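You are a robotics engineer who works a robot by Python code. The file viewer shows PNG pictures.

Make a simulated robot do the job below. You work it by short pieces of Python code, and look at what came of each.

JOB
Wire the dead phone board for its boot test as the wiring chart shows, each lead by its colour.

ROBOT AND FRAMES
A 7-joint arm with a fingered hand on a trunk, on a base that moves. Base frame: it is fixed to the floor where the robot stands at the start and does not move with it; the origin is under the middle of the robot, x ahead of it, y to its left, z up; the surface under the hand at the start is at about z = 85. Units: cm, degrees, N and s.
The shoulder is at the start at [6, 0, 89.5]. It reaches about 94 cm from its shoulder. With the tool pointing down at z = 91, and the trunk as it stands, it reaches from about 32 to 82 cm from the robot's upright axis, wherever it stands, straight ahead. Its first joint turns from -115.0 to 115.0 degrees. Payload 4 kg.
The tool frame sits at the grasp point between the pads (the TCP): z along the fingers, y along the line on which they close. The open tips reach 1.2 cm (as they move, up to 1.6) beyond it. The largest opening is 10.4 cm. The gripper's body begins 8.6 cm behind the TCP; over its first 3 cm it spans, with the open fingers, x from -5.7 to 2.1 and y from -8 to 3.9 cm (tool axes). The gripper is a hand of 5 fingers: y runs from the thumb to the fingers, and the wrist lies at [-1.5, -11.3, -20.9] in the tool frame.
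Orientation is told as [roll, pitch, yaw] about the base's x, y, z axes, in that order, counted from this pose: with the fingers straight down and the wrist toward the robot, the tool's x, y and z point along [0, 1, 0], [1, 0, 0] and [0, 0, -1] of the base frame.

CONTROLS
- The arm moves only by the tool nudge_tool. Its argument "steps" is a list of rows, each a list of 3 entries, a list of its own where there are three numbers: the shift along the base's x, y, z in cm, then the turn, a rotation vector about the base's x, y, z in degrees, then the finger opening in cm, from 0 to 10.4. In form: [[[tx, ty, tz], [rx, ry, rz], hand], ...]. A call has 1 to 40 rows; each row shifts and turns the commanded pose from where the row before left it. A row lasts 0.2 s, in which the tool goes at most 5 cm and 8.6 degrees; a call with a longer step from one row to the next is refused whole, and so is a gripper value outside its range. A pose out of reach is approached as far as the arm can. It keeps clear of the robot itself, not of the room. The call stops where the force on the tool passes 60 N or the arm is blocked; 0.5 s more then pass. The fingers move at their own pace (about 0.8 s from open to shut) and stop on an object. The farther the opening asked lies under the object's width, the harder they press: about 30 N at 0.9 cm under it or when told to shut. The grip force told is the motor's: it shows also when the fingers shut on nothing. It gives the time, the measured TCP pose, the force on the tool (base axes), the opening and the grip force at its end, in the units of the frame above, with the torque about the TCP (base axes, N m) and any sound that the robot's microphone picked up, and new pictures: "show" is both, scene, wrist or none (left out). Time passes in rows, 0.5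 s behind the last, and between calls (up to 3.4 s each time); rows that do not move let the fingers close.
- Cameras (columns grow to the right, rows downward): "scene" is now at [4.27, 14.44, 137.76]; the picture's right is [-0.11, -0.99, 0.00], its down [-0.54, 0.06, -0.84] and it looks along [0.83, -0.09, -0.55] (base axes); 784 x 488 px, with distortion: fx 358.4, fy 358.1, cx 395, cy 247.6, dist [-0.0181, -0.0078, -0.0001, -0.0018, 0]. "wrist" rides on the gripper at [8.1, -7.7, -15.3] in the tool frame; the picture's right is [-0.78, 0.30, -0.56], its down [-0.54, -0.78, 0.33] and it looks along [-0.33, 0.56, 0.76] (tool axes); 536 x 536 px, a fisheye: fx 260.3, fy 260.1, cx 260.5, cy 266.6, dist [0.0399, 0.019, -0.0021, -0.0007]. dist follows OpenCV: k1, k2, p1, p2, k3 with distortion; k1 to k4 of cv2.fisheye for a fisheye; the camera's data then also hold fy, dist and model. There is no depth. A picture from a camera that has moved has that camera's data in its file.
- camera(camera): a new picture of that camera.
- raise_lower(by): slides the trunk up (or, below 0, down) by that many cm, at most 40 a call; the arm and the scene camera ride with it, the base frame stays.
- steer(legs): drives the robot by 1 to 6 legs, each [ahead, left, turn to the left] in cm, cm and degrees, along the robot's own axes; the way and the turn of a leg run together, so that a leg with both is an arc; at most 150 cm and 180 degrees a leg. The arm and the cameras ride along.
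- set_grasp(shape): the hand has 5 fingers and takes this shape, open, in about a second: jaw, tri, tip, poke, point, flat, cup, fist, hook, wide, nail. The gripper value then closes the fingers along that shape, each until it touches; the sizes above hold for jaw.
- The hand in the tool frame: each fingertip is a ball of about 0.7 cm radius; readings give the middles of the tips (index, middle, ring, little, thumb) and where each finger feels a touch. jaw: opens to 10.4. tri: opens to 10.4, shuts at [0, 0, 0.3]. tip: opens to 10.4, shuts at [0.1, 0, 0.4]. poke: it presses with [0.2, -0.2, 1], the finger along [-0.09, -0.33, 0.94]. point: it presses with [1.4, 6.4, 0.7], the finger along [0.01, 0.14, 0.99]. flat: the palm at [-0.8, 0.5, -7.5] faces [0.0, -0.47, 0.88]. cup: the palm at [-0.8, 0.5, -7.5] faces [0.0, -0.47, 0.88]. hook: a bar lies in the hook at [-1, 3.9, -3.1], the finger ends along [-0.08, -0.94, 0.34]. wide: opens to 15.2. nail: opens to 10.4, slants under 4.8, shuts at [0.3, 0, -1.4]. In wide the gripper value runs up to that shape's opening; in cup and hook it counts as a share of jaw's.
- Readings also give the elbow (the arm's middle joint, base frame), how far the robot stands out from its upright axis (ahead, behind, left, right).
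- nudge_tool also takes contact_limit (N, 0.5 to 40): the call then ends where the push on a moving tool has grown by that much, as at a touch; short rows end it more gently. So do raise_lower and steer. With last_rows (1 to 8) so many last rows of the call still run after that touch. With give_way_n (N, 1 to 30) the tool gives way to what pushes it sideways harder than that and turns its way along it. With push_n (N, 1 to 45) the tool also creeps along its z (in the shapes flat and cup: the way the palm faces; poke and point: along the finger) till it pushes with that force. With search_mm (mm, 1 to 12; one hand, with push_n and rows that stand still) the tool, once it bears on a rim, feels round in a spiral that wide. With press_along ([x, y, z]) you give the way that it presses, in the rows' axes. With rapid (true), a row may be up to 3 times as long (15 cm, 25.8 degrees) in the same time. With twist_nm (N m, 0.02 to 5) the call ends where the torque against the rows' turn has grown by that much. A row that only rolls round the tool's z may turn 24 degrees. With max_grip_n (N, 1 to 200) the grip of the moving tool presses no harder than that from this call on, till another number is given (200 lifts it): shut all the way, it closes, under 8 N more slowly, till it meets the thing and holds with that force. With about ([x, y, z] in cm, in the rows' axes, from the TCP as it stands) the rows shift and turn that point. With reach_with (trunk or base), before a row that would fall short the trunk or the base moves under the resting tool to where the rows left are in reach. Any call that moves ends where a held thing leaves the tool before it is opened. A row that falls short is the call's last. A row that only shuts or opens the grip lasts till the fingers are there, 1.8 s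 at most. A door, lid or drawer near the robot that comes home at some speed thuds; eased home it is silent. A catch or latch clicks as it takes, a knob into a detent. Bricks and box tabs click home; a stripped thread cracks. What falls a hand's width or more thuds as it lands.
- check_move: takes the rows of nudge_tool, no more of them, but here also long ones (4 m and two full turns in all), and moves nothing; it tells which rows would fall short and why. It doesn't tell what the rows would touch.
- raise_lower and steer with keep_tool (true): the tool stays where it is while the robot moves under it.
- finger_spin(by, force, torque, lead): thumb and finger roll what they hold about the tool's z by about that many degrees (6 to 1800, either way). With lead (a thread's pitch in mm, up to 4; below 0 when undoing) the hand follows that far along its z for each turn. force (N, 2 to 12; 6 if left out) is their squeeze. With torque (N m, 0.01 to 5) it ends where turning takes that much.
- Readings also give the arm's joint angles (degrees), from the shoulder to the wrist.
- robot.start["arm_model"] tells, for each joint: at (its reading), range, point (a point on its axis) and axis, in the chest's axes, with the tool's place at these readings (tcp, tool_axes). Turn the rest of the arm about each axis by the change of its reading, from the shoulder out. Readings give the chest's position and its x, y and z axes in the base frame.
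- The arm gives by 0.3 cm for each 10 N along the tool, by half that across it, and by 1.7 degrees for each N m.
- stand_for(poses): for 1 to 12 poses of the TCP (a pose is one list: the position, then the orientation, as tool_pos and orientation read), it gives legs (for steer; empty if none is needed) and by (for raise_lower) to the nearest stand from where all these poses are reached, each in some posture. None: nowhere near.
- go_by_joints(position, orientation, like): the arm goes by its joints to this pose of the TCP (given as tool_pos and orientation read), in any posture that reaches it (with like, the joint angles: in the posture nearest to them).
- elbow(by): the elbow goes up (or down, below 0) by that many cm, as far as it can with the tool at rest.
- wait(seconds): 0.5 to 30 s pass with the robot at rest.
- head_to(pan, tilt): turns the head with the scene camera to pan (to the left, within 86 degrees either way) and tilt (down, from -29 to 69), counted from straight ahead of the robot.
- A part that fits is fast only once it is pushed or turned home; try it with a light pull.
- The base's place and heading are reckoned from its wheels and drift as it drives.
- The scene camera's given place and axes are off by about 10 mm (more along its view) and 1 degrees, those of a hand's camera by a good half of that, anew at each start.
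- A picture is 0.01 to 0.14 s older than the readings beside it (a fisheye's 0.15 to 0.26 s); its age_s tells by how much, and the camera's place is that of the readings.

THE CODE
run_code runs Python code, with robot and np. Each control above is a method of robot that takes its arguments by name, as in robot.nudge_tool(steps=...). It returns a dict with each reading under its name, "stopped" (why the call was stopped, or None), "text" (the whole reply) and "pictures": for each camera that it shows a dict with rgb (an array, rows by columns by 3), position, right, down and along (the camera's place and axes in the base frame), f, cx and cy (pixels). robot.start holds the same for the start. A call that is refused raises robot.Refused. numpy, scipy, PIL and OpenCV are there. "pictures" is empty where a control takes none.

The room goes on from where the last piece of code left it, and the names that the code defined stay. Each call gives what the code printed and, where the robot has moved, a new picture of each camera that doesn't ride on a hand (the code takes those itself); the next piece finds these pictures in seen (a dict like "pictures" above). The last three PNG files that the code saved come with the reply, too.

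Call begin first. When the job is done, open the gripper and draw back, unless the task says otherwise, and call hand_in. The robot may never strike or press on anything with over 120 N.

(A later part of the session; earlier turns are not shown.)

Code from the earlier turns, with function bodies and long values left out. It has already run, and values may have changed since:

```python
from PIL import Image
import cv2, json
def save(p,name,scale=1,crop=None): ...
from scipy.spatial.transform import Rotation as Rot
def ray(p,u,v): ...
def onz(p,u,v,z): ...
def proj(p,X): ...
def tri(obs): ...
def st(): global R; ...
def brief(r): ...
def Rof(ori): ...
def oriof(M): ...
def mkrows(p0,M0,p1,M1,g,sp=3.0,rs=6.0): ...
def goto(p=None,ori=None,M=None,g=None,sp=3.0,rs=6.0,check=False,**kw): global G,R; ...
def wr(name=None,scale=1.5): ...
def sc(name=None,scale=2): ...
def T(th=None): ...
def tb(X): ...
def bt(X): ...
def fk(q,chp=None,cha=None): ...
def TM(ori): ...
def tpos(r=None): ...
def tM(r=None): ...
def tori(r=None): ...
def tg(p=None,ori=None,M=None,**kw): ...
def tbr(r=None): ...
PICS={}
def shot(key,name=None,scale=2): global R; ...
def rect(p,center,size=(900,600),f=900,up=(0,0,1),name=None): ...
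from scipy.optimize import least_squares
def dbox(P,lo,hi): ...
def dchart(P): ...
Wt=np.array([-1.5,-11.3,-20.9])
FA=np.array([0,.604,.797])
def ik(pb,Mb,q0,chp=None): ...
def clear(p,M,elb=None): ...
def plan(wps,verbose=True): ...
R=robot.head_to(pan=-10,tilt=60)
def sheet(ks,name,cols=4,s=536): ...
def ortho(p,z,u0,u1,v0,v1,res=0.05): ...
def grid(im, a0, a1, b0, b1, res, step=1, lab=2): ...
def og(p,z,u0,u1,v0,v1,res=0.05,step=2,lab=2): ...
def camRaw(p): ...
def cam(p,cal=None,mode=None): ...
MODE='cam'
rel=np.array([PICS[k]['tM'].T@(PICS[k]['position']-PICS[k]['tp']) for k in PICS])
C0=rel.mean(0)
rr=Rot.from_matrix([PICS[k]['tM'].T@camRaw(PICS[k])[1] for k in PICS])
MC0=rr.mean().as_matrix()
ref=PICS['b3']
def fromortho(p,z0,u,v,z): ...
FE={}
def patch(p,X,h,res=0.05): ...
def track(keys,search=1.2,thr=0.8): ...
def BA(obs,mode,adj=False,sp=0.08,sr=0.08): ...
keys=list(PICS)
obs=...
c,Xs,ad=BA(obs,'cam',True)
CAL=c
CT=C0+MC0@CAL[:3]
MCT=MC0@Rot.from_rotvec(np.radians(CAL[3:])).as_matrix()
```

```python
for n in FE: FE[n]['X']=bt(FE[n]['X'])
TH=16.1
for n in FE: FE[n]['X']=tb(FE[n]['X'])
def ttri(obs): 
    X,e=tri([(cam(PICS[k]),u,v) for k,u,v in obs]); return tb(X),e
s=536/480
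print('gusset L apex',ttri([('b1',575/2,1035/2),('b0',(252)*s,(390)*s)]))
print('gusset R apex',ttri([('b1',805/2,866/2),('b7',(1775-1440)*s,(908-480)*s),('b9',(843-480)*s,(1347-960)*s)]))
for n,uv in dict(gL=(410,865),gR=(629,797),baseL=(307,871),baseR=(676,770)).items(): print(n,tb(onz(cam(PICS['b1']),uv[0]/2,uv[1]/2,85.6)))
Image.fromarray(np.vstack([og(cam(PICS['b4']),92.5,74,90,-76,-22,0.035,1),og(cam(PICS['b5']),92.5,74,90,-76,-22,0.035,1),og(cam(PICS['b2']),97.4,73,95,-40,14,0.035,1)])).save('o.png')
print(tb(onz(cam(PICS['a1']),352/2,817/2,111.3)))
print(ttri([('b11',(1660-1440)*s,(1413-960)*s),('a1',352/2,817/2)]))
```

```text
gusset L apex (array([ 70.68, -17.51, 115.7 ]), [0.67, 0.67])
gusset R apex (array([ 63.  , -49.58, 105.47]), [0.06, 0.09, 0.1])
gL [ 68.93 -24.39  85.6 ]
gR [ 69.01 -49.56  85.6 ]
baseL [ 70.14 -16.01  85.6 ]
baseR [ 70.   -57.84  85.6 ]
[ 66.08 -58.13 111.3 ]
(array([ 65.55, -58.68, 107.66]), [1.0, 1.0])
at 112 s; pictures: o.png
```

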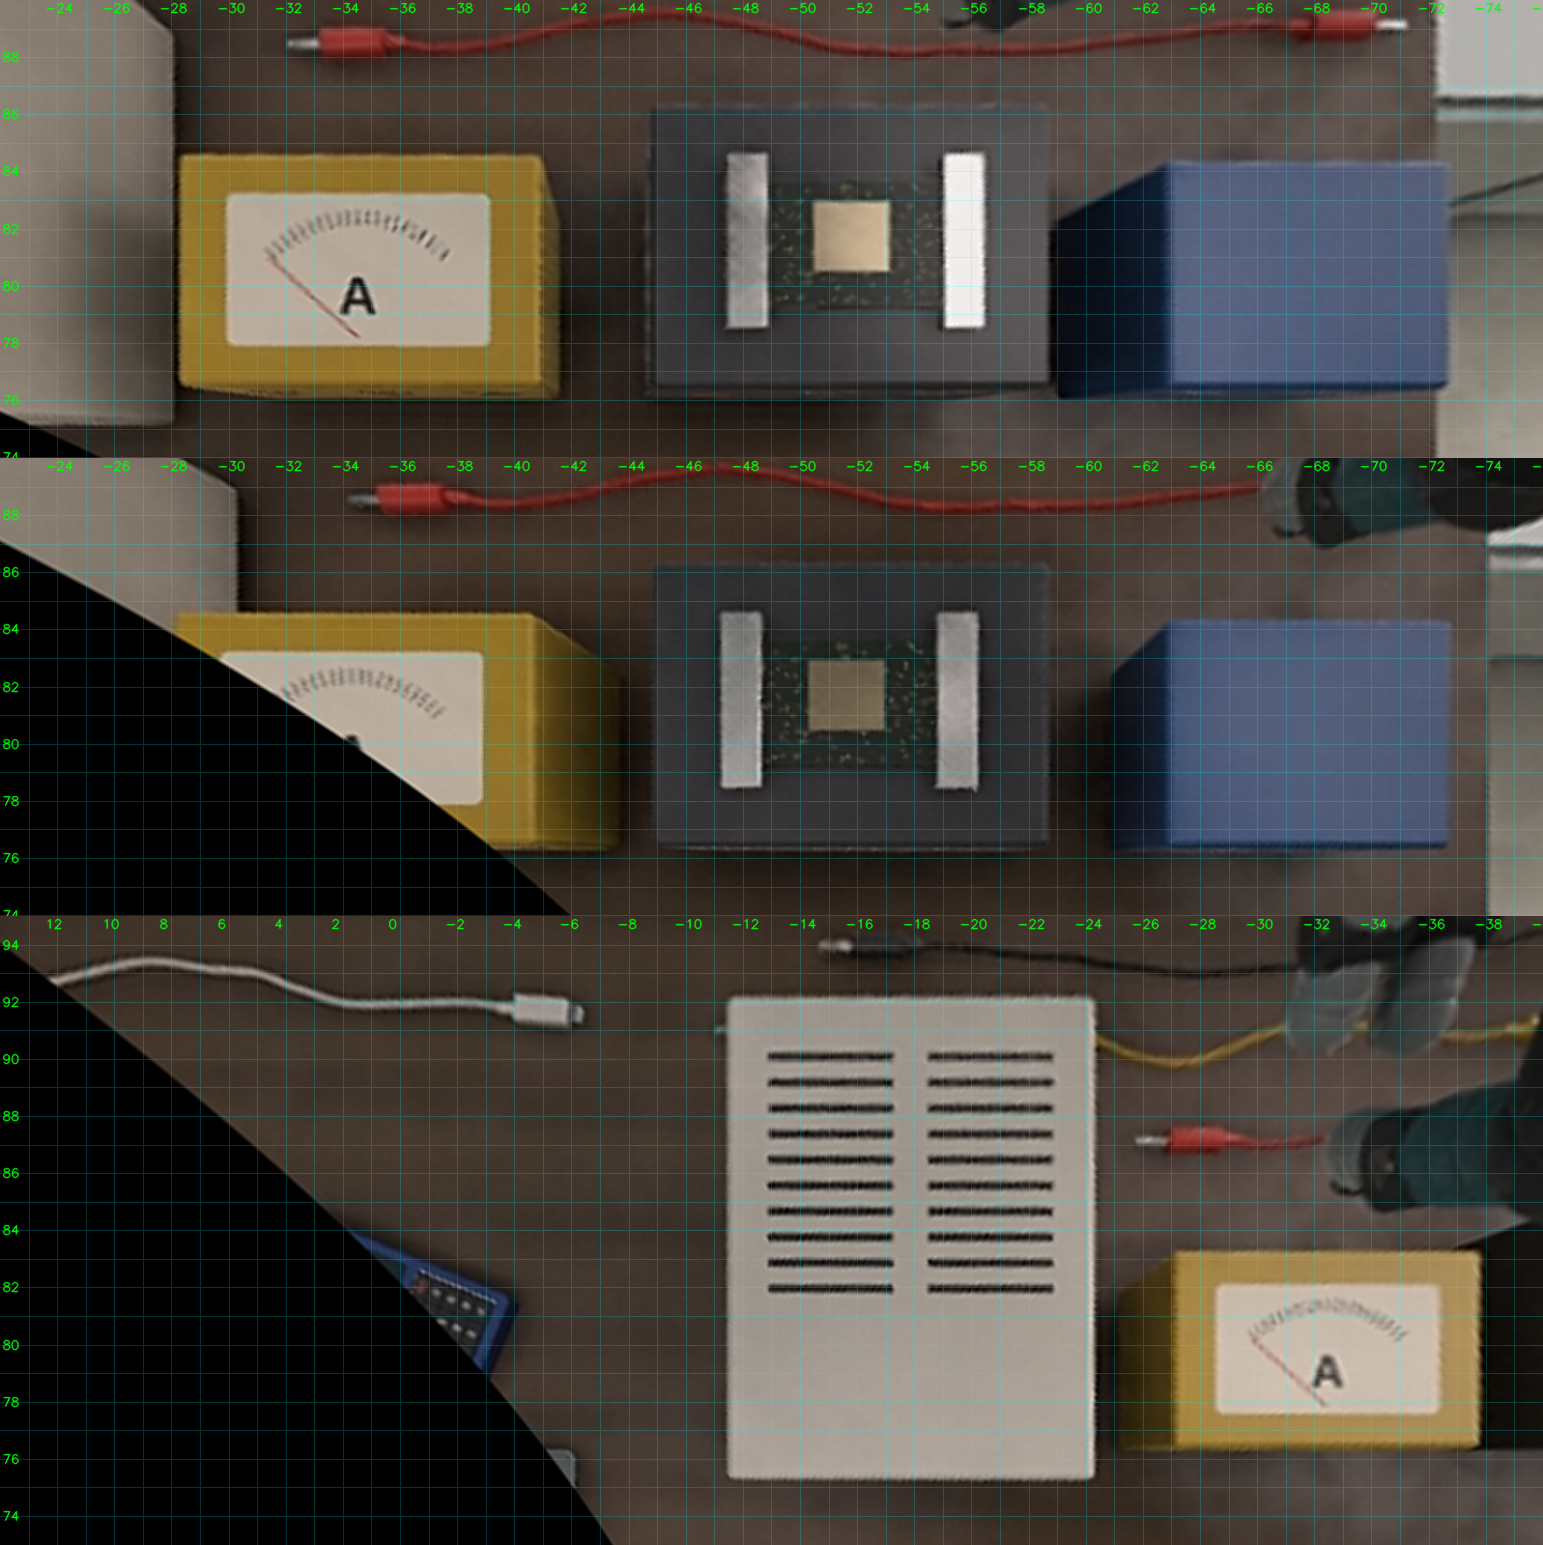

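```python
BOX={'sup':([75.3,-24.3,85],[92.2,-11.4,97.4]),'amm':([76.4,-40.7,85],[84.5,-28.3,93.2]),'fix':([76.4,-58.7,85],[86.3,-44.8,93.2]),'fl':([76.4,-72.6,85],[84.3,-62.9,92.5]),
     'win':([106.5,-200,0],[120,200,300]),'pb':([61,-4,85],[79,26,94.5]),'kp':([79,27,85],[99,72,112]),'table':([45,-79.3,80],[106,85,85.4])}
def dseg(Q,a,b):
    a=np.array(a,float); b=np.array(b,float); t=np.clip((Q-a)@(b-a)/((b-a)@(b-a)),0,1); return np.linalg.norm(Q-a-t[:,None]*(b-a),axis=1)
def dchart(P):
    Q=P[:,[0,2]]
    d=np.hypot(dseg(Q,[51.2,85.4],[66.1,111.4]),np.maximum(0,np.maximum(P[:,1]+15.9,-58.2-P[:,1])))
    inside=(Q[:,1]<105.5)&(Q[:,0]<69-(Q[:,1]-85.6)*6/19.9)&(Q[:,0]>51.2+(Q[:,1]-85.4)*14.9/26)
    dg=np.where(inside,0,dseg(Q,[69,85.6],[63,105.5]))
    for v in(-24.4,-49.56): d=np.minimum(d,np.hypot(dg,np.maximum(0,abs(P[:,1]-v)-.2)))
    return d
HS=[(Wt,4.6)]+[(Wt+FA*s,3.9) for s in (3,6,9)]+[((9.8,-8.3,-16.6),2.6),((5,-8,-16),2.0)]
for x in (-4.2,-2,0.6):
    HS+=[((x,2.2,-9),1.6),((x,-1,-10),1.6),((x,-3.5,-11),1.6),((x,3.1,-6),1.2),((x,2.8,-3.2),1.1)]
HS+=[((0,-4,-7.5),2.0),((0,-3.5,-5),1.5),((0,-2.5,-2.5),1.0),((0.95,1.3,.37),.7),((-.96,1.3,.37),.7),((0,-1.3,.37),.7),((-4.3,0,-3.5),1.0)]
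HP=np.array([h[0] for h in HS],float); HR=np.array([h[1] for h in HS])
def cl(p,M):
    c=clear(p,M); k=min(c,key=c.get); return round(c[k],1),k
def visible(c,X):
    P=c+(np.array(X)-c)*np.linspace(0,.9,40)[:,None]
    return dchart(P).min()>0.4 and min(dbox(P,*b).min() for b in BOX.values())>0
rng=np.random.default_rng(0)
def findview(X,n=30000,yaw=(-30,100),clr=2.5):
    X=np.array(X,float); out=[]
    for _ in range(n):
        o=[rng.uniform(-35,35),rng.uniform(-50,15),rng.uniform(*yaw)]; M=Rof(o)
        c=X+[rng.uniform(-18,-4),rng.uniform(-16,16),rng.uniform(5,24)]
        d=X-c; L=np.linalg.norm(d); dc=(M@MCT).T@d/L
        th=np.arccos(dc[2]); r=np.hypot(dc[0],dc[1]); px=260*th*dc[:2]/r+[260,266]
        if th>0.9 or (px[0]>215 and px[1]>200): continue
        score=-d[0]/L/L*-1
        if score<0.018: continue
        p=c-M@CT
        if cl(p,M)[0]<clr or not visible(c,X): continue
        out.append((score,p,o,c))
    out.sort(key=lambda t:-t[0]); return out
for n,X in dict(sup=(75.3,-18,89),amm=(76.4,-34.5,89),fix=(76.4,-52,89),fl=(76.4,-68,89)).items():
    o=findview(X); print(n,len(o))
    for s,p,ori,c in o[:4]: 
        q,e=ik(bt(p),TM(ori),R['joint angles']); print('  ',round(s,3),p.round(1),np.round(ori),c.round(1),cl(p,Rof(ori)),q.round(),round(e,1))
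```

```text
sup 13
   0.023 [ 76.3  -3.8 101.7] [-35.  -1.  87.] [ 59.4 -10.9 109. ] (2.5, 'chart') [   6.   80.   54.  114. -164.   43.   56.] 0.0
   0.021 [72.7 -7.5 98.4] [-23.  15.  82.] [ 57.5 -10.1 110.8] (3.0, 'pb') [  -7.   68.   43.  112. -131.   35.   53.] 0.0
   0.021 [ 77.9  -4.9 100.8] [-32.  -2.  72.] [ 59.9  -7.5 108.8] (3.0, 'chart') [  -3.   74.   47.  112. -159.   50.   75.] 0.0
   0.02 [72.4 -1.3 99.7] [-24.   6.  93.] [ 57.9  -8.6 111.1] (3.7, 'pb') [  -6.   71.   47.  109. -143.   28.   52.] 0.0
amm 17
   0.039 [ 85.  -32.3  98.6] [-22. -48.  69.] [ 66.7 -39.6 100.4] (2.5, 'chart') [  71.  108.   50.   97. -139.  -33.    3.] 0.0
   0.027 [ 88.8 -33.2  97.5] [-34. -29.  81.] [ 70.9 -41.  100.6] (4.5, 'amm') [  64.  102.   55.   96. -149.  -20.    3.] 0.0
   0.024 [ 86.2 -31.1  99.2] [-34. -31.  91.] [ 69.9 -41.9 102. ] (4.5, 'chart') [  60.   95.   50.   96. -147.  -30.    5.] 0.0
   0.024 [ 90.1 -35.6  94.5] [-24. -18.  57.] [ 71.8 -36.4 102. ] (3.0, 'amm') [  66.  108.   61.  101. -164.   11.   26.] 0.0
fix 376
   0.036 [ 83.2 -48.3  97.8] [-21. -46.  80.] [ 66.8 -59.1 100.1] (2.7, 'fix') [  67.   95.   37.   74. -147.  -69.   21.] 0.0
   0.034 [ 85.3 -46.8  97.5] [-32. -28.  87.] [ 68.5 -56.7 101.3] (2.7, 'fix') [  66.   88.   40.   84. -149.  -49.    9.] 0.0
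   0.032 [ 87.5 -60.   98.2] [-35. -25.  49.] [ 68.3 -56.7 101.7] (3.0, 'chart') [  91.  102.   59.   94. -149.  -13.    6.] 0.0
   0.03 [ 74.5 -51.2  99.6] [-18. -48.  80.] [ 58.5 -62.6 101.9] (3.2, 'chart') [  77.   91.   33.   82. -152.  -74.   20.] 0.0
fl 3322
   0.089 [ 81.4 -82.9  91. ] [-31. -32.  -5.] [ 71.7 -65.9  94.1] (3.1, 'fl') [  21.   99.  -28.   79. -164.   70.  172.] 6.7
   0.085 [ 82.4 -80.3  89.4] [-23. -33.   9.] [ 67.9 -67.7  94.2] (2.6, 'table') [ 100.  117.   63.   71. -134.  -16.    0.] 0.0
   0.084 [ 82.  -82.6  90.2] [ -7. -48.  -9.] [ 68.  -69.2  94.3] (4.2, 'table') [  95.  114.   52.   64. -108.  -39.    1.] 0.0
   0.083 [ 76.3 -84.6  89.3] [-33. -21.  -3.] [ 67.1 -67.6  94.1] (5.2, 'table') [ 112.  135.   82.   82. -164.   16.   -1.] 0.9
at 112 s; pictures: none, as the robot has not moved
```

```python
def armclear():
    elb=tb(R['elbow']); W=tpos()+tM()@Wt; sh=tb(fk(R['joint angles'])[2][1])
    P=np.array([W+(elb-W)*t for t in np.linspace(.1,1,10)]+[sh+(elb-sh)*t for t in np.linspace(.2,1,6)]); r=np.r_[np.linspace(4.4,5.8,10),[5.8]*6]
    c={k:float((dbox(P,*b)-r).min()) for k,b in BOX.items()}; c['chart']=float((dchart(P)-r).min()); k=min(c,key=c.get); return round(c[k],1),k
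class Halt(Exception): pass
def sgo(p=None,ori=None,M=None,seg=8,rseg=20,minarm=2.5,**kw):
    p0=tpos(); M0=tM(); p1=p0 if p is None else np.array(p,float); M1=M if M is not None else (Rof(ori) if ori is not None else M0)
    rv=Rot.from_matrix(M1@M0.T).as_rotvec(); n=int(max(1,np.ceil(np.linalg.norm(p1-p0)/seg),np.ceil(np.degrees(np.linalg.norm(rv))/rseg)))
    for t in np.linspace(0,1,n+1)[1:]:
        pt=p0+(p1-p0)*t; Mt=Rot.from_rotvec(rv*t).as_matrix()@M0
        tg(pt,M=Mt,**kw)
        err=np.linalg.norm(tpos()-pt); re=np.degrees(Rot.from_matrix(tM()@Mt.T).magnitude())
        if R['stopped'] or err>1.2 or re>3 or armclear()[0]<minarm:
            tbr(); print(R['text'][:400]); raise Halt(f'err {err:.1f} rot {re:.1f} arm {armclear()}')
    return R
wps=[([80,-15,112],[-10,0,30]),([76,-7,106],[-20,5,60]),([73,-6.5,100.5],[-22,10,72]),([80,-10,108],[-20,0,60]),([89,-32,106],[-25,-22,60]),([89,-34,98.5],[-26,-24,60]),([88,-52,99],[-28,-27,55]),([86,-62,99],[-20,-32,45]),([82,-80,95],[-10,-35,15]),([76,-68,98],[-10,-38,55]),([84,-66,104],[-10,-20,30])]
plan(wps);
```

```text
[ 80. -15. 112.] [-10.   0.  30.] clear (10.3, 'chart') ikerr 0.0 q [  13.   51.   56.  118. -116.   43.   87.]
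[ 76.  -7. 106.] [-20.   5.  60.] clear (7.4, 'chart') ikerr 0.0 q [  -3.   60.   49.  114. -126.   40.   71.]
[ 73.   -6.5 100.5] [-22.  10.  72.] clear (4.4, 'chart') ikerr 0.0 q [  -7.   66.   45.  113. -133.   39.   66.]
[ 80. -10. 108.] [-20.   0.  60.] clear (5.0, 'chart') ikerr 0.0 q [   7.   58.   51.  115. -134.   35.   72.]
[ 89. -32. 106.] [-25. -22.  60.] clear (0.9, 'chart') ikerr 0.0 q [  65.   94.   66.  114. -164.   14.   39.]
[ 89.  -34.   98.5] [-26. -24.  60.] clear (-1.4, 'chart') ikerr 0.0 q [  70.  109.   63.  106. -164.    8.   23.]
[ 88. -52.  99.] [-28. -27.  55.] clear (-1.7, 'chart') ikerr 0.0 q [  85.  100.   59.   97. -163.  -15.   25.]
[ 86. -62.  99.] [-20. -32.  45.] clear (1.1, 'chart') ikerr 0.0 q [  89.   97.   55.   86. -160.  -30.   33.]
[ 82. -80.  95.] [-10. -35.  15.] clear (2.7, 'fl') ikerr 0.0 q [  95.  103.   55.   67. -153.  -34.   40.]
[ 76. -68.  98.] [-10. -38.  55.] clear (2.6, 'fl') ikerr 0.0 q [  89.   95.   45.   66. -164.  -69.   41.]
[ 84. -66. 104.] [-10. -20.  30.] clear (2.3, 'chart') ikerr 0.0 q [  86.   77.   50.   94. -153.  -20.   51.]
at 112 s; pictures: none, as the robot has not moved
```

```python
R=robot.raise_lower(by=4); tbr()
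R=robot.elbow(by=6); tbr()
for p,o in wps[:3]:
    sgo(p,o); tbr(); print(armclear(),cl(tpos(),tM()))
    if p[2]<107: shot(f'c{len(PICS)}','w1.png')
print(list(PICS))
def face(p,u,v0,v1,z0,z1,res=0.02):
    zs=np.arange(z1,z0,-res); vs=np.arange(v1,v0,-res); V,Z=np.meshgrid(vs,zs)
    P=np.stack([np.full_like(V,u),V,Z],-1).reshape(-1,3)
    uv=proj(p,bt(P)).reshape(len(zs),len(vs),2).astype(np.float32)
    return cv2.remap(p['rgb'],uv[...,0],uv[...,1],cv2.INTER_CUBIC)
def fg(k,u,v0,v1,z0,z1,res=0.02,gain=1.0):
    im=face(cam(PICS[k]),u,v0,v1,z0,z1,res); im=np.clip(im.astype(float)*gain,0,255).astype(np.uint8)
    return grid(im,z0,z1,v0,v1,res,1,1)
Image.fromarray(np.vstack([fg(k,75.3,-42,-10,85,98,0.025) for k in list(PICS)[-2:]])).save('f.png')
```

```text
pos [ 83.38 -41.41 121.98] ori [-15.   -0.2  -1.3] F [-1.15  0.33 -0.1 ] gap 1.12 grip 0.0 q [43.7, 32.6, 53.5, 122.8, -102.3, 35.8, 81.9] elb [ 51.93 -50.79 168.05] chz 138.49 stop None
pos [ 83.37 -41.25 121.92] ori [-15.   -0.2  -1.3] F [-0.21  0.37  0.1 ] gap 1.12 grip 0.0 q [21.2, 23.5, 26.0, 122.7, -99.1, 22.2, 87.0] elb [ 51.66 -42.75 170.58] chz 138.51 stop None
pos [ 79.98 -15.39 112.07] ori [-10.    0.1  30.1] F [-0.58 -0.56 -0.2 ] gap 1.12 grip 0.0 q [0.1, 47.6, 37.9, 118.2, -126.6, 34.2, 105.2] elb [ 64.59 -38.12 162.  ] chz 138.51 stop None
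(20.2, 'chart') (10.3, 'chart')
pos [ 76.42  -6.84 106.1 ] ori [-19.9   5.1  59.9] F [ 0.03  0.1  -0.4 ] gap 1.12 grip 0.0 q [-14.1, 58.2, 33.8, 111.6, -136.2, 33.2, 88.9] elb [ 67.38 -30.85 156.87] chz 138.5 stop None
(14.5, 'chart') (8.0, 'chart')
pos [ 72.71  -6.45 100.26] ori [-21.9   9.8  72. ] F [-0.54 -0.05 -0.1 ] gap 1.12 grip 0.0 q [-18.1, 66.1, 31.0, 110.7, -145.0, 34.1, 85.4] elb [ 68.95 -27.88 152.45] chz 138.44 stop None
(9.4, 'chart') (4.2, 'chart')
['a1', 'b0', 'b1', 'b2', 'b3', 'b4', 'b5', 'b6', 'b7', 'b8', 'b9', 'b10', 'b11', 'c13', 'c14']
at 124 s; pictures: scene, w1.png, f.png
```

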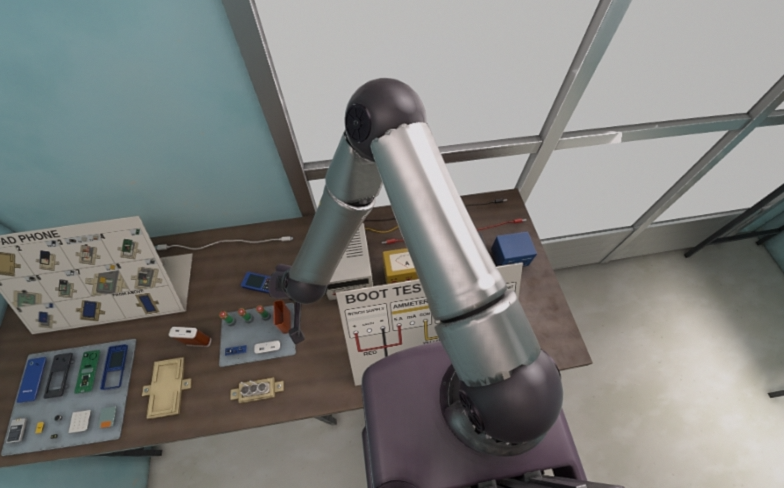

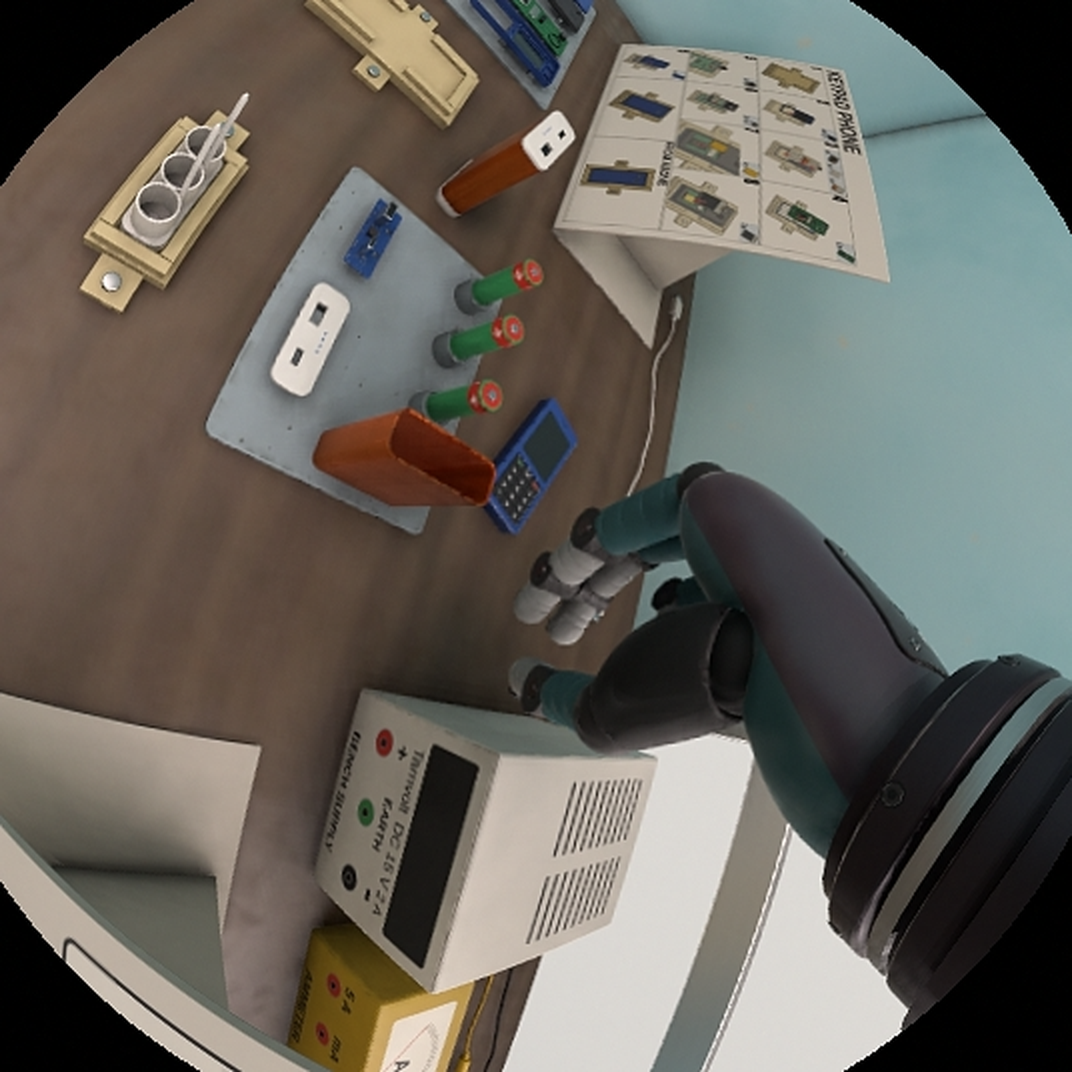

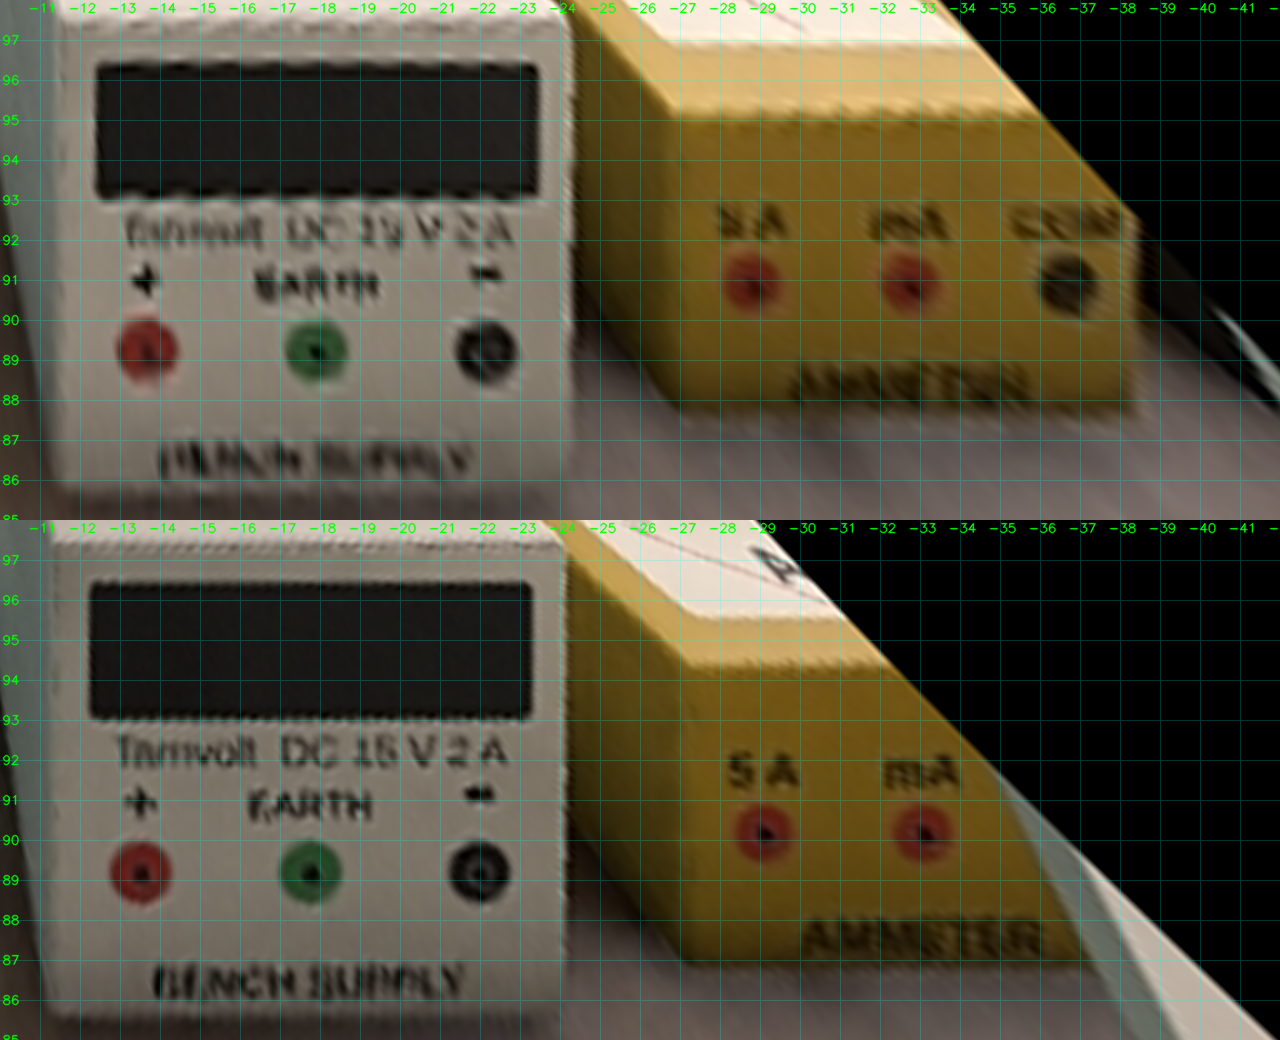

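```python
wps=[([80,-10,108],[-20,0,60]),([88,-32,106],[-22,-10,55]),([87.5,-34,99],[-25,-15,55]),([87.5,-52,99],[-25,-20,55]),([86,-62,100],[-20,-28,45]),([82,-80,97],[-10,-33,15]),([76,-70,99],[-10,-35,50]),([85,-66,106],[-10,-15,30])]
plan(wps);
for p,o in wps: print(np.array(p)+Rof(o)@CT)
```

```text
[ 80. -10. 108.] [-20.   0.  60.] clear (4.9, 'chart') ikerr 0.0 q [  -3.   57.   37.  113. -148.   31.   93.]
[ 88. -32. 106.] [-22. -10.  55.] clear (3.3, 'chart') ikerr 0.0 q [  53.   83.   57.  113. -164.   22.   55.]
[ 87.5 -34.   99. ] [-25. -15.  55.] clear (0.2, 'chart') ikerr 0.0 q [  68.  111.   62.  108. -164.   22.   23.]
[ 87.5 -52.   99. ] [-25. -20.  55.] clear (0.9, 'chart') ikerr 0.0 q [  79.   97.   53.   94. -160.  -13.   25.]
[ 86. -62. 100.] [-20. -28.  45.] clear (0.3, 'chart') ikerr 0.0 q [  86.   97.   52.   84. -157.  -28.   30.]
[ 82. -80.  97.] [-10. -33.  15.] clear (2.2, 'chart') ikerr 0.0 q [  92.  103.   53.   64. -150.  -34.   39.]
[ 76. -70.  99.] [-10. -35.  50.] clear (4.3, 'fl') ikerr 0.0 q [  89.   97.   44.   63. -163.  -65.   40.]
[ 85. -66. 106.] [-10. -15.  30.] clear (4.6, 'chart') ikerr 0.0 q [  80.   76.   46.   91. -153.  -18.   54.]
[ 63.92  -9.62 119.56]
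[ 70.65 -31.48 115.56]
[ 69.35 -33.64 106.94]
[ 68.98 -52.18 106.03]
[ 67.36 -60.68 106.59]
[ 65.39 -72.14 104.41]
[ 57.73 -73.28 105.91]
[ 69.5  -61.22 117.37]
at 124 s; pictures: none, as the robot has not moved
```

```python
def ikup(p,M,q0,sw=0,chp=None,bounds=False):
    pb=bt(p); Mb=T()@M; sh=fk(q0,chp)[2][1]; W=pb+Mb@Wt; ax=(W-sh)/np.linalg.norm(W-sh)
    n=np.cross(ax,[0,0,1.]); n/=np.linalg.norm(n); n=Rot.from_rotvec(ax*np.radians(sw)).apply(n)
    def f(q):
        pp,MM,pts=fk(q,chp); return np.r_[pp-pb,Rot.from_matrix(MM@Mb.T).as_rotvec()*30,(pts[3]-sh)@n*.5,(q-q0)*1e-4]
    s=least_squares(f,np.array(q0,float)); q=(s.x+180)%360-180
    return q,np.linalg.norm(s.fun[:6])
def flip(q):
    q=np.array(q); q[4]+=180; q[5]*=-1; q[6]+=180; return (q+180)%360-180
key=wps[1:]+[([73,-22,89.2],[0,0,-90]),([73,-30,89.2],[0,0,-90]),([73,-52,89.2],[0,0,-90]),([73,-70,89.2],[0,0,-90]),([92,-32,86.3],[0,0,0]),([101,-16,86.3],[0,0,0]),([98,-1,86.3],[0,0,0]),([60,-70,86.3],[0,0,-90]),([60,-70,86.3],[0,0,-135]),([60,-70,86.3],[0,0,180]),([60,-70,86.3],[0,0,0])]
for p,o in key:
    q,e=ikup(p,Rof(o),[0,60,0,100,-60,40,60]); c=clear(p,Rof(o),tb(fk(q)[2][3])); k=min(c,key=c.get)
    print(p,o,q.round(),flip(q)[4:].round(),round(e,1),k,round(c[k],1),'chart',round(c['chart'],1))
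```

```text
[88, -32, 106] [-22, -10, 55] [  3.  56.  -0. 113. -43. -43. -18.] [137.  43. 162.] 0.0 chart 3.3 chart 3.3
[87.5, -34, 99] [-25, -15, 55] [  8.  71.  -0. 108. -41. -56. -28.] [139.  56. 152.] 0.0 chart 1.3 chart 1.3
[87.5, -52, 99] [-25, -20, 55] [ 36.  74.  -0.  94. -75. -58. -14.] [105.  58. 166.] 0.0 chart 1.4 chart 1.4
[86, -62, 100] [-20, -28, 45] [ 48.  78.  -0.  84. -85. -65.   1.] [  95.   65. -179.] 0.0 chart 0.8 chart 0.8
[82, -80, 97] [-10, -33, 15] [ 63.  88.  -0.  64. -81. -64.  20.] [  99.   64. -160.] 0.0 fl 7.1 chart 11.1
[76, -70, 99] [-10, -35, 50] [  64.   87.   -0.   63. -113.  -83.   20.] [  67.   83. -160.] 0.0 fl 4.8 chart 13.2
[85, -66, 106] [-10, -15, 30] [ 47.  63.  -0.  91. -90. -48.  22.] [  90.   48. -158.] 0.0 chart 5.0 chart 5.0
[73, -22, 89.2] [0, 0, -90] [-40.  81.   0.  86. -40.  46. 166.] [140. -46. -14.] 0.0 sup 0.3 chart 0.7
[73, -30, 89.2] [0, 0, -90] [-31.  79.   0.  95. -54.  40. 172.] [126. -40.  -8.] 0.0 sup 0.9 chart 1.0
[73, -52, 89.2] [0, 0, -90] [   5.   79.    0.  103.  -98.   37. -177.] [ 82. -37.   3.] 0.0 chart 1.0 chart 1.0
[73, -70, 89.2] [0, 0, -90] [  32.   79.    0.   93. -113.   33.  168.] [ 67. -33. -12.] 0.0 chart 1.0 chart 1.0
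[92, -32, 86.3] [0, 0, 0] [ -6.  85.  -0.  83.   8. -25.  -3.] [-172.   25.  177.] 0.0 table -0.2 chart 8.8
[101, -16, 86.3] [0, 0, 0] [-22.  94.  -0.  51. -91.  13. 108.] [ 89. -13. -72.] 0.0 table -0.2 chart 12.5
[98, -1, 86.3] [0, 0, 0] [-37. 102.   0.  32. -56.  25.  83.] [124. -25. -97.] 0.0 table -0.2 chart 8.8
[60, -70, 86.3] [0, 0, -90] [  46.   85.    0.  105. -144.   44. -171.] [ 36. -44.   9.] 0.0 table -0.2 chart -0.1
[60, -70, 86.3] [0, 0, -135] [ 39.  84.   0.  93. -80.  37. 175.] [100. -37.  -5.] 0.0 chart -1.6 chart -1.6
[60, -70, 86.3] [0, 0, 180] [ 43.  86.   0.  77. -32.  50. 165.] [148. -50. -15.] 0.0 table -0.2 chart 5.4
[60, -70, 86.3] [0, 0, 0] [ 73.  84.  -0.  95. -74. -37.   1.] [ 106.   37. -179.] 0.0 table -0.2 chart 5.9
at 124 s; pictures: none, as the robot has not moved
```

```python
sgo([78,-9,110],[-20,0,60]); sgo([80,-30,126],[-20,-10,50]); tbr()
q,e=ikup([80,-36,126],Rof([-20,-15,50]),[0,40,0,110,-60,-40,0]); print(q,e)
q0=np.array(R['joint angles'])
for t in np.linspace(0,1,7):
    p,M,pts=fk(q0+(q-q0)*t); print(tb(p),cl(tb(p),T().T@M))
```

```text
pos [ 79.83 -29.97 125.65] ori [-20.1 -10.1  49.8] F [-0.28 -0.23 -0.8 ] gap 1.12 grip 0.0 q [63.5, 36.8, 75.5, 133.1, -142.4, 13.3, 77.4] elb [ 47.86 -56.4  166.31] chz 138.54 stop None
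[ 13.34  15.1   -0.51 133.21 -71.48 -37.93  13.57] 1.6289322591080109e-06
[ 79.89 -30.12 125.75] (18.3, 'chart')
[ 76.35 -30.85 121.09] (12.6, 'chart')
[ 73.84 -31.61 118.73] (9.2, 'chart')
[ 72.99 -32.29 118.2 ] (8.2, 'chart')
[ 73.96 -33.03 119.2 ] (9.6, 'chart')
[ 76.51 -34.15 121.74] (13.1, 'chart')
[ 80. -36. 126.] (18.5, 'chart')
at 132 s; pictures: scene
```

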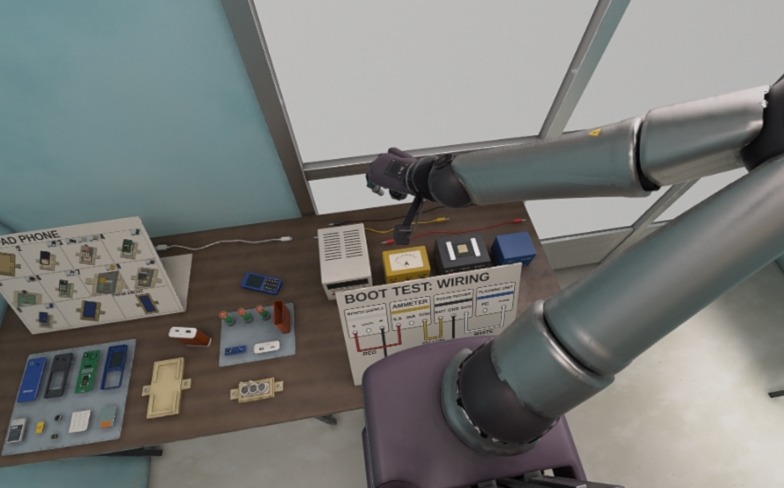

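```python
sgo([84,-32,128]); 
q,e=ikup([84,-36,128],Rof([-20,-15,50]),[0,40,0,110,-60,-40,0])
R=robot.go_by_joints(position=bt([84,-36,128]).tolist(),orientation=oriof(TM([-20,-15,50])).tolist(),like=q.tolist()); tbr()
s=sc(); im=cv2.resize(s['rgb'],None,fx=4,fy=4,interpolation=cv2.INTER_CUBIC)
P=bt(tpos()+HP@tM().T)
for X,r in zip(P,HR):
    uv=proj(s,X); d=(X-s['position'])@s['along']; cv2.circle(im,tuple((uv*4+1.5).astype(int).tolist()),int(r/d*358*4),(0,255,0),1)
c=(proj(s,P[0])*4).astype(int); Image.fromarray(im[max(0,c[1]-400):c[1]+400,max(0,c[0]-500):c[0]+400]).save('h.png')
```

```text
pos [ 83.96 -35.84 127.95] ori [-19.6 -14.8  49.9] F [-1.14 -0.71 -0.3 ] gap 1.12 grip 0.0 q [12.9, 16.3, 0.6, 125.5, -78.9, -35.2, 24.2] elb [ 47.89 -39.82 172.27] chz 138.56 stop None
at 135 s; pictures: scene, h.png
```

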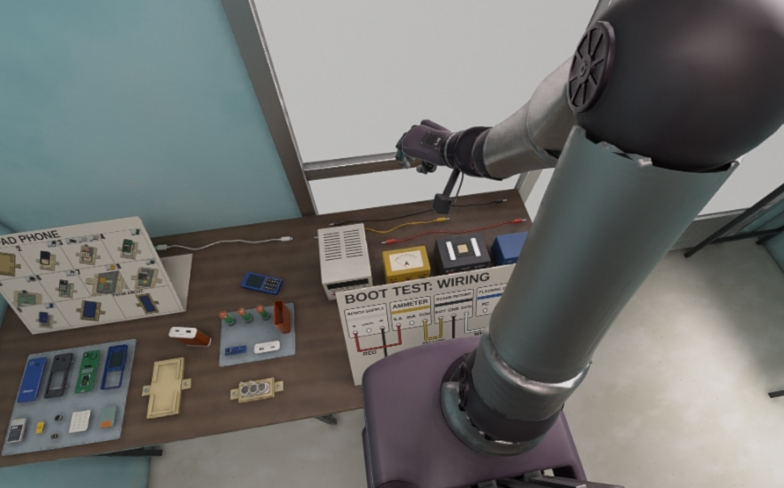

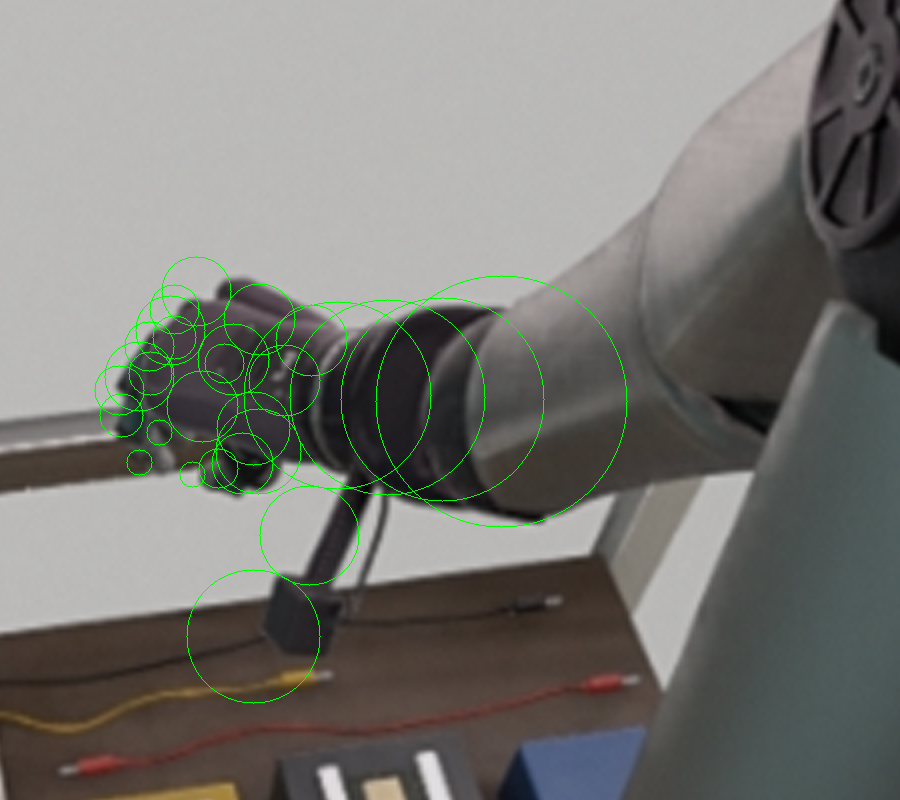

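```python
HP[4]=[9.9,-8.7,-17.0]; HR[4]=2.4; HR[0]=4.3
wps=[([89,-33,112],[-22,-15,55]),([89.3,-34,98.5],[-25,-15,55]),([89.3,-46,98.5],[-26,-18,58]),([89,-54,98.5],[-26,-20,55]),([88,-63,99],[-20,-28,45]),([85,-80,97],[-12,-33,15]),([81,-81,94],[-12,-33,10]),([80,-76,99],[-10,-35,40]),([76,-70,99],[-10,-35,50])]
res=plan(wps)
if min(r[0] for r in res)>2.3:
    for i,(p,o) in enumerate(wps):
        sgo(p,o,contact_limit=5 if i>0 else None) if i>0 else sgo(p,o)
        if i>0: shot(f'd{i}')
        tbr(); print('   ',armclear(),cl(tpos(),tM()))
    sheet([f'd{i}' for i in range(1,9)],'sheet.png',4,480)
```

```text
[ 89. -33. 112.] [-22. -15.  55.] clear (8.2, 'chart') ikerr 0.0 q [  6.  48.  -1. 115. -52. -45. -10.]
[ 89.3 -34.   98.5] [-25. -15.  55.] clear (1.2, 'chart') ikerr 0.0 q [  5.  72.  -3. 104. -41. -55. -24.]
[ 89.3 -46.   98.5] [-26. -18.  58.] clear (2.8, 'chart') ikerr 0.0 q [ 18.  75. -11.  96. -61. -64. -14.]
[ 89.  -54.   98.5] [-26. -20.  55.] clear (2.7, 'chart') ikerr 0.0 q [ 25.  78. -14.  89. -67. -69.  -8.]
[ 88. -63.  99.] [-20. -28.  45.] clear (2.2, 'chart') ikerr 0.0 q [ 36.  82. -16.  78. -72. -76.   6.]
[ 85. -80.  97.] [-12. -33.  15.] clear (3.9, 'fl') ikerr 0.0 q [ 50.  90. -16.  62. -63. -70.  22.]
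[ 81. -81.  94.] [-12. -33.  10.] clear (6.8, 'fl') ikerr 0.0 q [ 54.  93. -15.  64. -60. -71.  17.]
[ 80. -76.  99.] [-10. -35.  40.] clear (5.6, 'fl') ikerr 0.0 q [ 52.  93. -24.  53. -81. -91.  27.]
[ 76. -70.  99.] [-10. -35.  50.] clear (4.8, 'fl') ikerr 0.0 q [ 49.  91. -26.  63. -87. -98.  17.]
at 135 s; pictures: none, as the robot has not moved
```

```python
wps=[([89,-33,112],[-22,-10,55]),([89.5,-35,99],[-25,-8,55]),([89.5,-46,99],[-26,-14,58]),([89.5,-54,99],[-26,-17,55]),([89,-63,99.5],[-20,-25,45]),([85,-80,97],[-12,-33,15]),([81,-81,94],[-12,-33,10]),([80,-76,99],[-10,-35,40]),([76,-70,99],[-10,-35,50])]
res=plan(wps)
if min(r[0] for r in res)>2.5:
    for i,(p,o) in enumerate(wps):
        sgo(p,o,contact_limit=5) if i>0 else sgo(p,o)
        if i>0: shot(f'd{i}')
        tbr(); print('   ',armclear(),cl(tpos(),tM()))
    sheet([f'd{i}' for i in range(1,9)],'sheet.png',4,480)
```

```text
[ 89. -33. 112.] [-22. -10.  55.] clear (9.3, 'chart') ikerr 0.0 q [  3.  46.  -2. 114. -52. -38.  -8.]
[ 89.5 -35.   99. ] [-25.  -8.  55.] clear (1.9, 'chart') ikerr 0.0 q [  1.  68.  -5. 104. -40. -48. -22.]
[ 89.5 -46.   99. ] [-26. -14.  58.] clear (2.6, 'chart') ikerr 0.0 q [ 15.  73. -11.  97. -61. -60. -14.]
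[ 89.5 -54.   99. ] [-26. -17.  55.] clear (2.7, 'chart') ikerr 0.0 q [ 23.  76. -15.  90. -67. -65.  -7.]
[ 89.  -63.   99.5] [-20. -25.  45.] clear (2.5, 'chart') ikerr 0.0 q [ 34.  81. -16.  79. -72. -72.   7.]
[ 85. -80.  97.] [-12. -33.  15.] clear (4.2, 'fl') ikerr 0.0 q [ 51.  90. -15.  62. -64. -70.  22.]
[ 81. -81.  94.] [-12. -33.  10.] clear (6.8, 'fl') ikerr 0.0 q [ 54.  93. -15.  64. -60. -71.  17.]
[ 80. -76.  99.] [-10. -35.  40.] clear (5.6, 'fl') ikerr 0.0 q [ 53.  93. -23.  53. -82. -91.  27.]
[ 76. -70.  99.] [-10. -35.  50.] clear (4.8, 'fl') ikerr 0.0 q [ 49.  91. -25.  63. -88. -97.  17.]
at 135 s; pictures: none, as the robot has not moved
```

```python
wps=[([91,-47,112],[-24,-14,55]),([90,-47,99],[-26,-14,58]),([90,-54,99],[-26,-17,55]),([89.5,-63,99.5],[-20,-25,45]),([85,-80,97],[-12,-33,15]),([81,-81,94],[-12,-33,10]),([80,-76,99],[-10,-35,40]),([76,-70,99],[-10,-35,50])]
res=plan(wps)
if min(r[0] for r in res)>2.5:
    for i,(p,o) in enumerate(wps):
        sgo(p,o,contact_limit=5) if i>0 else sgo(p,o)
        if i>0: shot(f'd{i}')
        tbr(); print('   ',armclear(),cl(tpos(),tM()))
    sheet([f'd{i}' for i in range(1,8)],'sheet.png',4,480)
```

```text
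[ 91. -47. 112.] [-24. -14.  55.] clear (8.7, 'chart') ikerr 0.0 q [ 22.  52.  -4. 104. -75. -48.   1.]
[ 90. -47.  99.] [-26. -14.  58.] clear (2.1, 'chart') ikerr 0.0 q [ 23.  72.  -3.  95. -67. -53. -16.]
[ 90. -54.  99.] [-26. -17.  55.] clear (3.2, 'chart') ikerr 0.0 q [ 30.  75.  -6.  89. -73. -59.  -9.]
[ 89.5 -63.   99.5] [-20. -25.  45.] clear (2.9, 'chart') ikerr 0.0 q [ 39.  79.  -8.  78. -78. -66.   7.]
[ 85. -80.  97.] [-12. -33.  15.] clear (4.3, 'fl') ikerr 0.0 q [ 55.  89.  -8.  62. -70. -66.  20.]
[ 81. -81.  94.] [-12. -33.  10.] clear (6.8, 'fl') ikerr 0.0 q [ 59.  92.  -8.  64. -67. -67.  15.]
[ 80. -76.  99.] [-10. -35.  40.] clear (5.6, 'fl') ikerr 0.0 q [ 56.  92. -16.  53. -89. -88.  27.]
[ 76. -70.  99.] [-10. -35.  50.] clear (4.8, 'fl') ikerr 0.0 q [ 54.  89. -18.  63. -95. -93.  17.]
at 135 s; pictures: none, as the robot has not moved
```

```python
for i,(p,o) in enumerate(wps):
    sgo(p,o,contact_limit=5) if i>0 else sgo(p,o)
    if i>0: shot(f'd{i}')
    tbr(); print('   ',armclear(),cl(tpos(),tM()))
sheet([f'd{i}' for i in range(1,8)],'sheet.png',4,480)
```

```text
pos [ 91.01 -47.22 112.11] ori [-24.1 -14.2  55.1] F [-0.23  0.28  0.3 ] gap 1.12 grip 0.0 q [22.0, 51.2, -4.4, 104.6, -75.1, -49.2, 1.3] elb [ 63.9  -48.2  160.47] chz 138.59 stop None
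    (17.7, 'chart') (8.7, 'chart')
pos [ 89.8  -46.82  99.04] ori [-26.  -14.   58.3] F [ 0.67 -0.19  0.4 ] gap 1.12 grip 0.0 q [22.6, 71.9, -4.2, 96.1, -66.2, -54.5, -15.5] elb [ 69.08 -51.07 149.43] chz 138.55 stop None
    (6.5, 'chart') (3.0, 'chart')
pos [ 90.07 -53.95  98.9 ] ori [-26.2 -16.9  55. ] F [ 0.96 -0.28  0.1 ] gap 1.12 grip 0.1 q [29.2, 74.8, -7.1, 89.2, -71.9, -59.4, -9.2] elb [ 67.73 -54.42 147.6 ] chz 138.55 stop None
    (6.0, 'chart') (3.3, 'chart')
pos [ 89.53 -63.14  99.35] ori [-20.1 -24.9  45. ] F [ 0.85 -0.66  0.2 ] gap 1.12 grip 0.2 q [38.5, 79.6, -9.5, 77.8, -77.6, -66.9, 6.5] elb [ 65.08 -59.3  144.59] chz 138.44 stop None
    (10.1, 'chart') (3.8, 'chart')
pos [ 85.11 -79.7   97.19] ori [-11.6 -33.   15.1] F [ 0.16 -0.88  0.2 ] gap 1.12 grip 0.1 q [53.7, 89.2, -9.5, 63.0, -68.9, -67.3, 20.7] elb [ 58.62 -65.94 138.89] chz 138.44 stop None
    (15.5, 'chart') (7.2, 'fl')
pos [ 81.06 -80.98  93.67] ori [-12.3 -32.9  10. ] F [ 1.01 -0.81 -0.5 ] gap 1.12 grip 0.0 q [58.1, 92.4, -8.1, 64.8, -65.7, -67.2, 14.7] elb [ 56.39 -67.61 136.84] chz 138.39 stop None
    (15.5, 'chart') (6.7, 'fl')
pos [ 80.16 -76.05  99.04] ori [-10.  -34.9  40.2] F [-0.11 -0.38  0.6 ] gap 1.12 grip 0.1 q [55.6, 91.9, -16.6, 53.1, -88.5, -87.8, 26.8] elb [ 57.86 -66.62 137.06] chz 138.39 stop None
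    (18.2, 'chart') (6.1, 'fl')
pos [ 75.83 -70.33  99.27] ori [-10.2 -35.2  50. ] F [-0.12  0.66 -0.7 ] gap 1.12 grip 0.1 q [53.3, 88.9, -18.9, 63.5, -94.2, -94.0, 16.9] elb [ 58.92 -65.92 139.05] chz 138.39 stop None
    (17.6, 'chart') (5.1, 'fl')
at 176 s; pictures: scene, sheet.png
```

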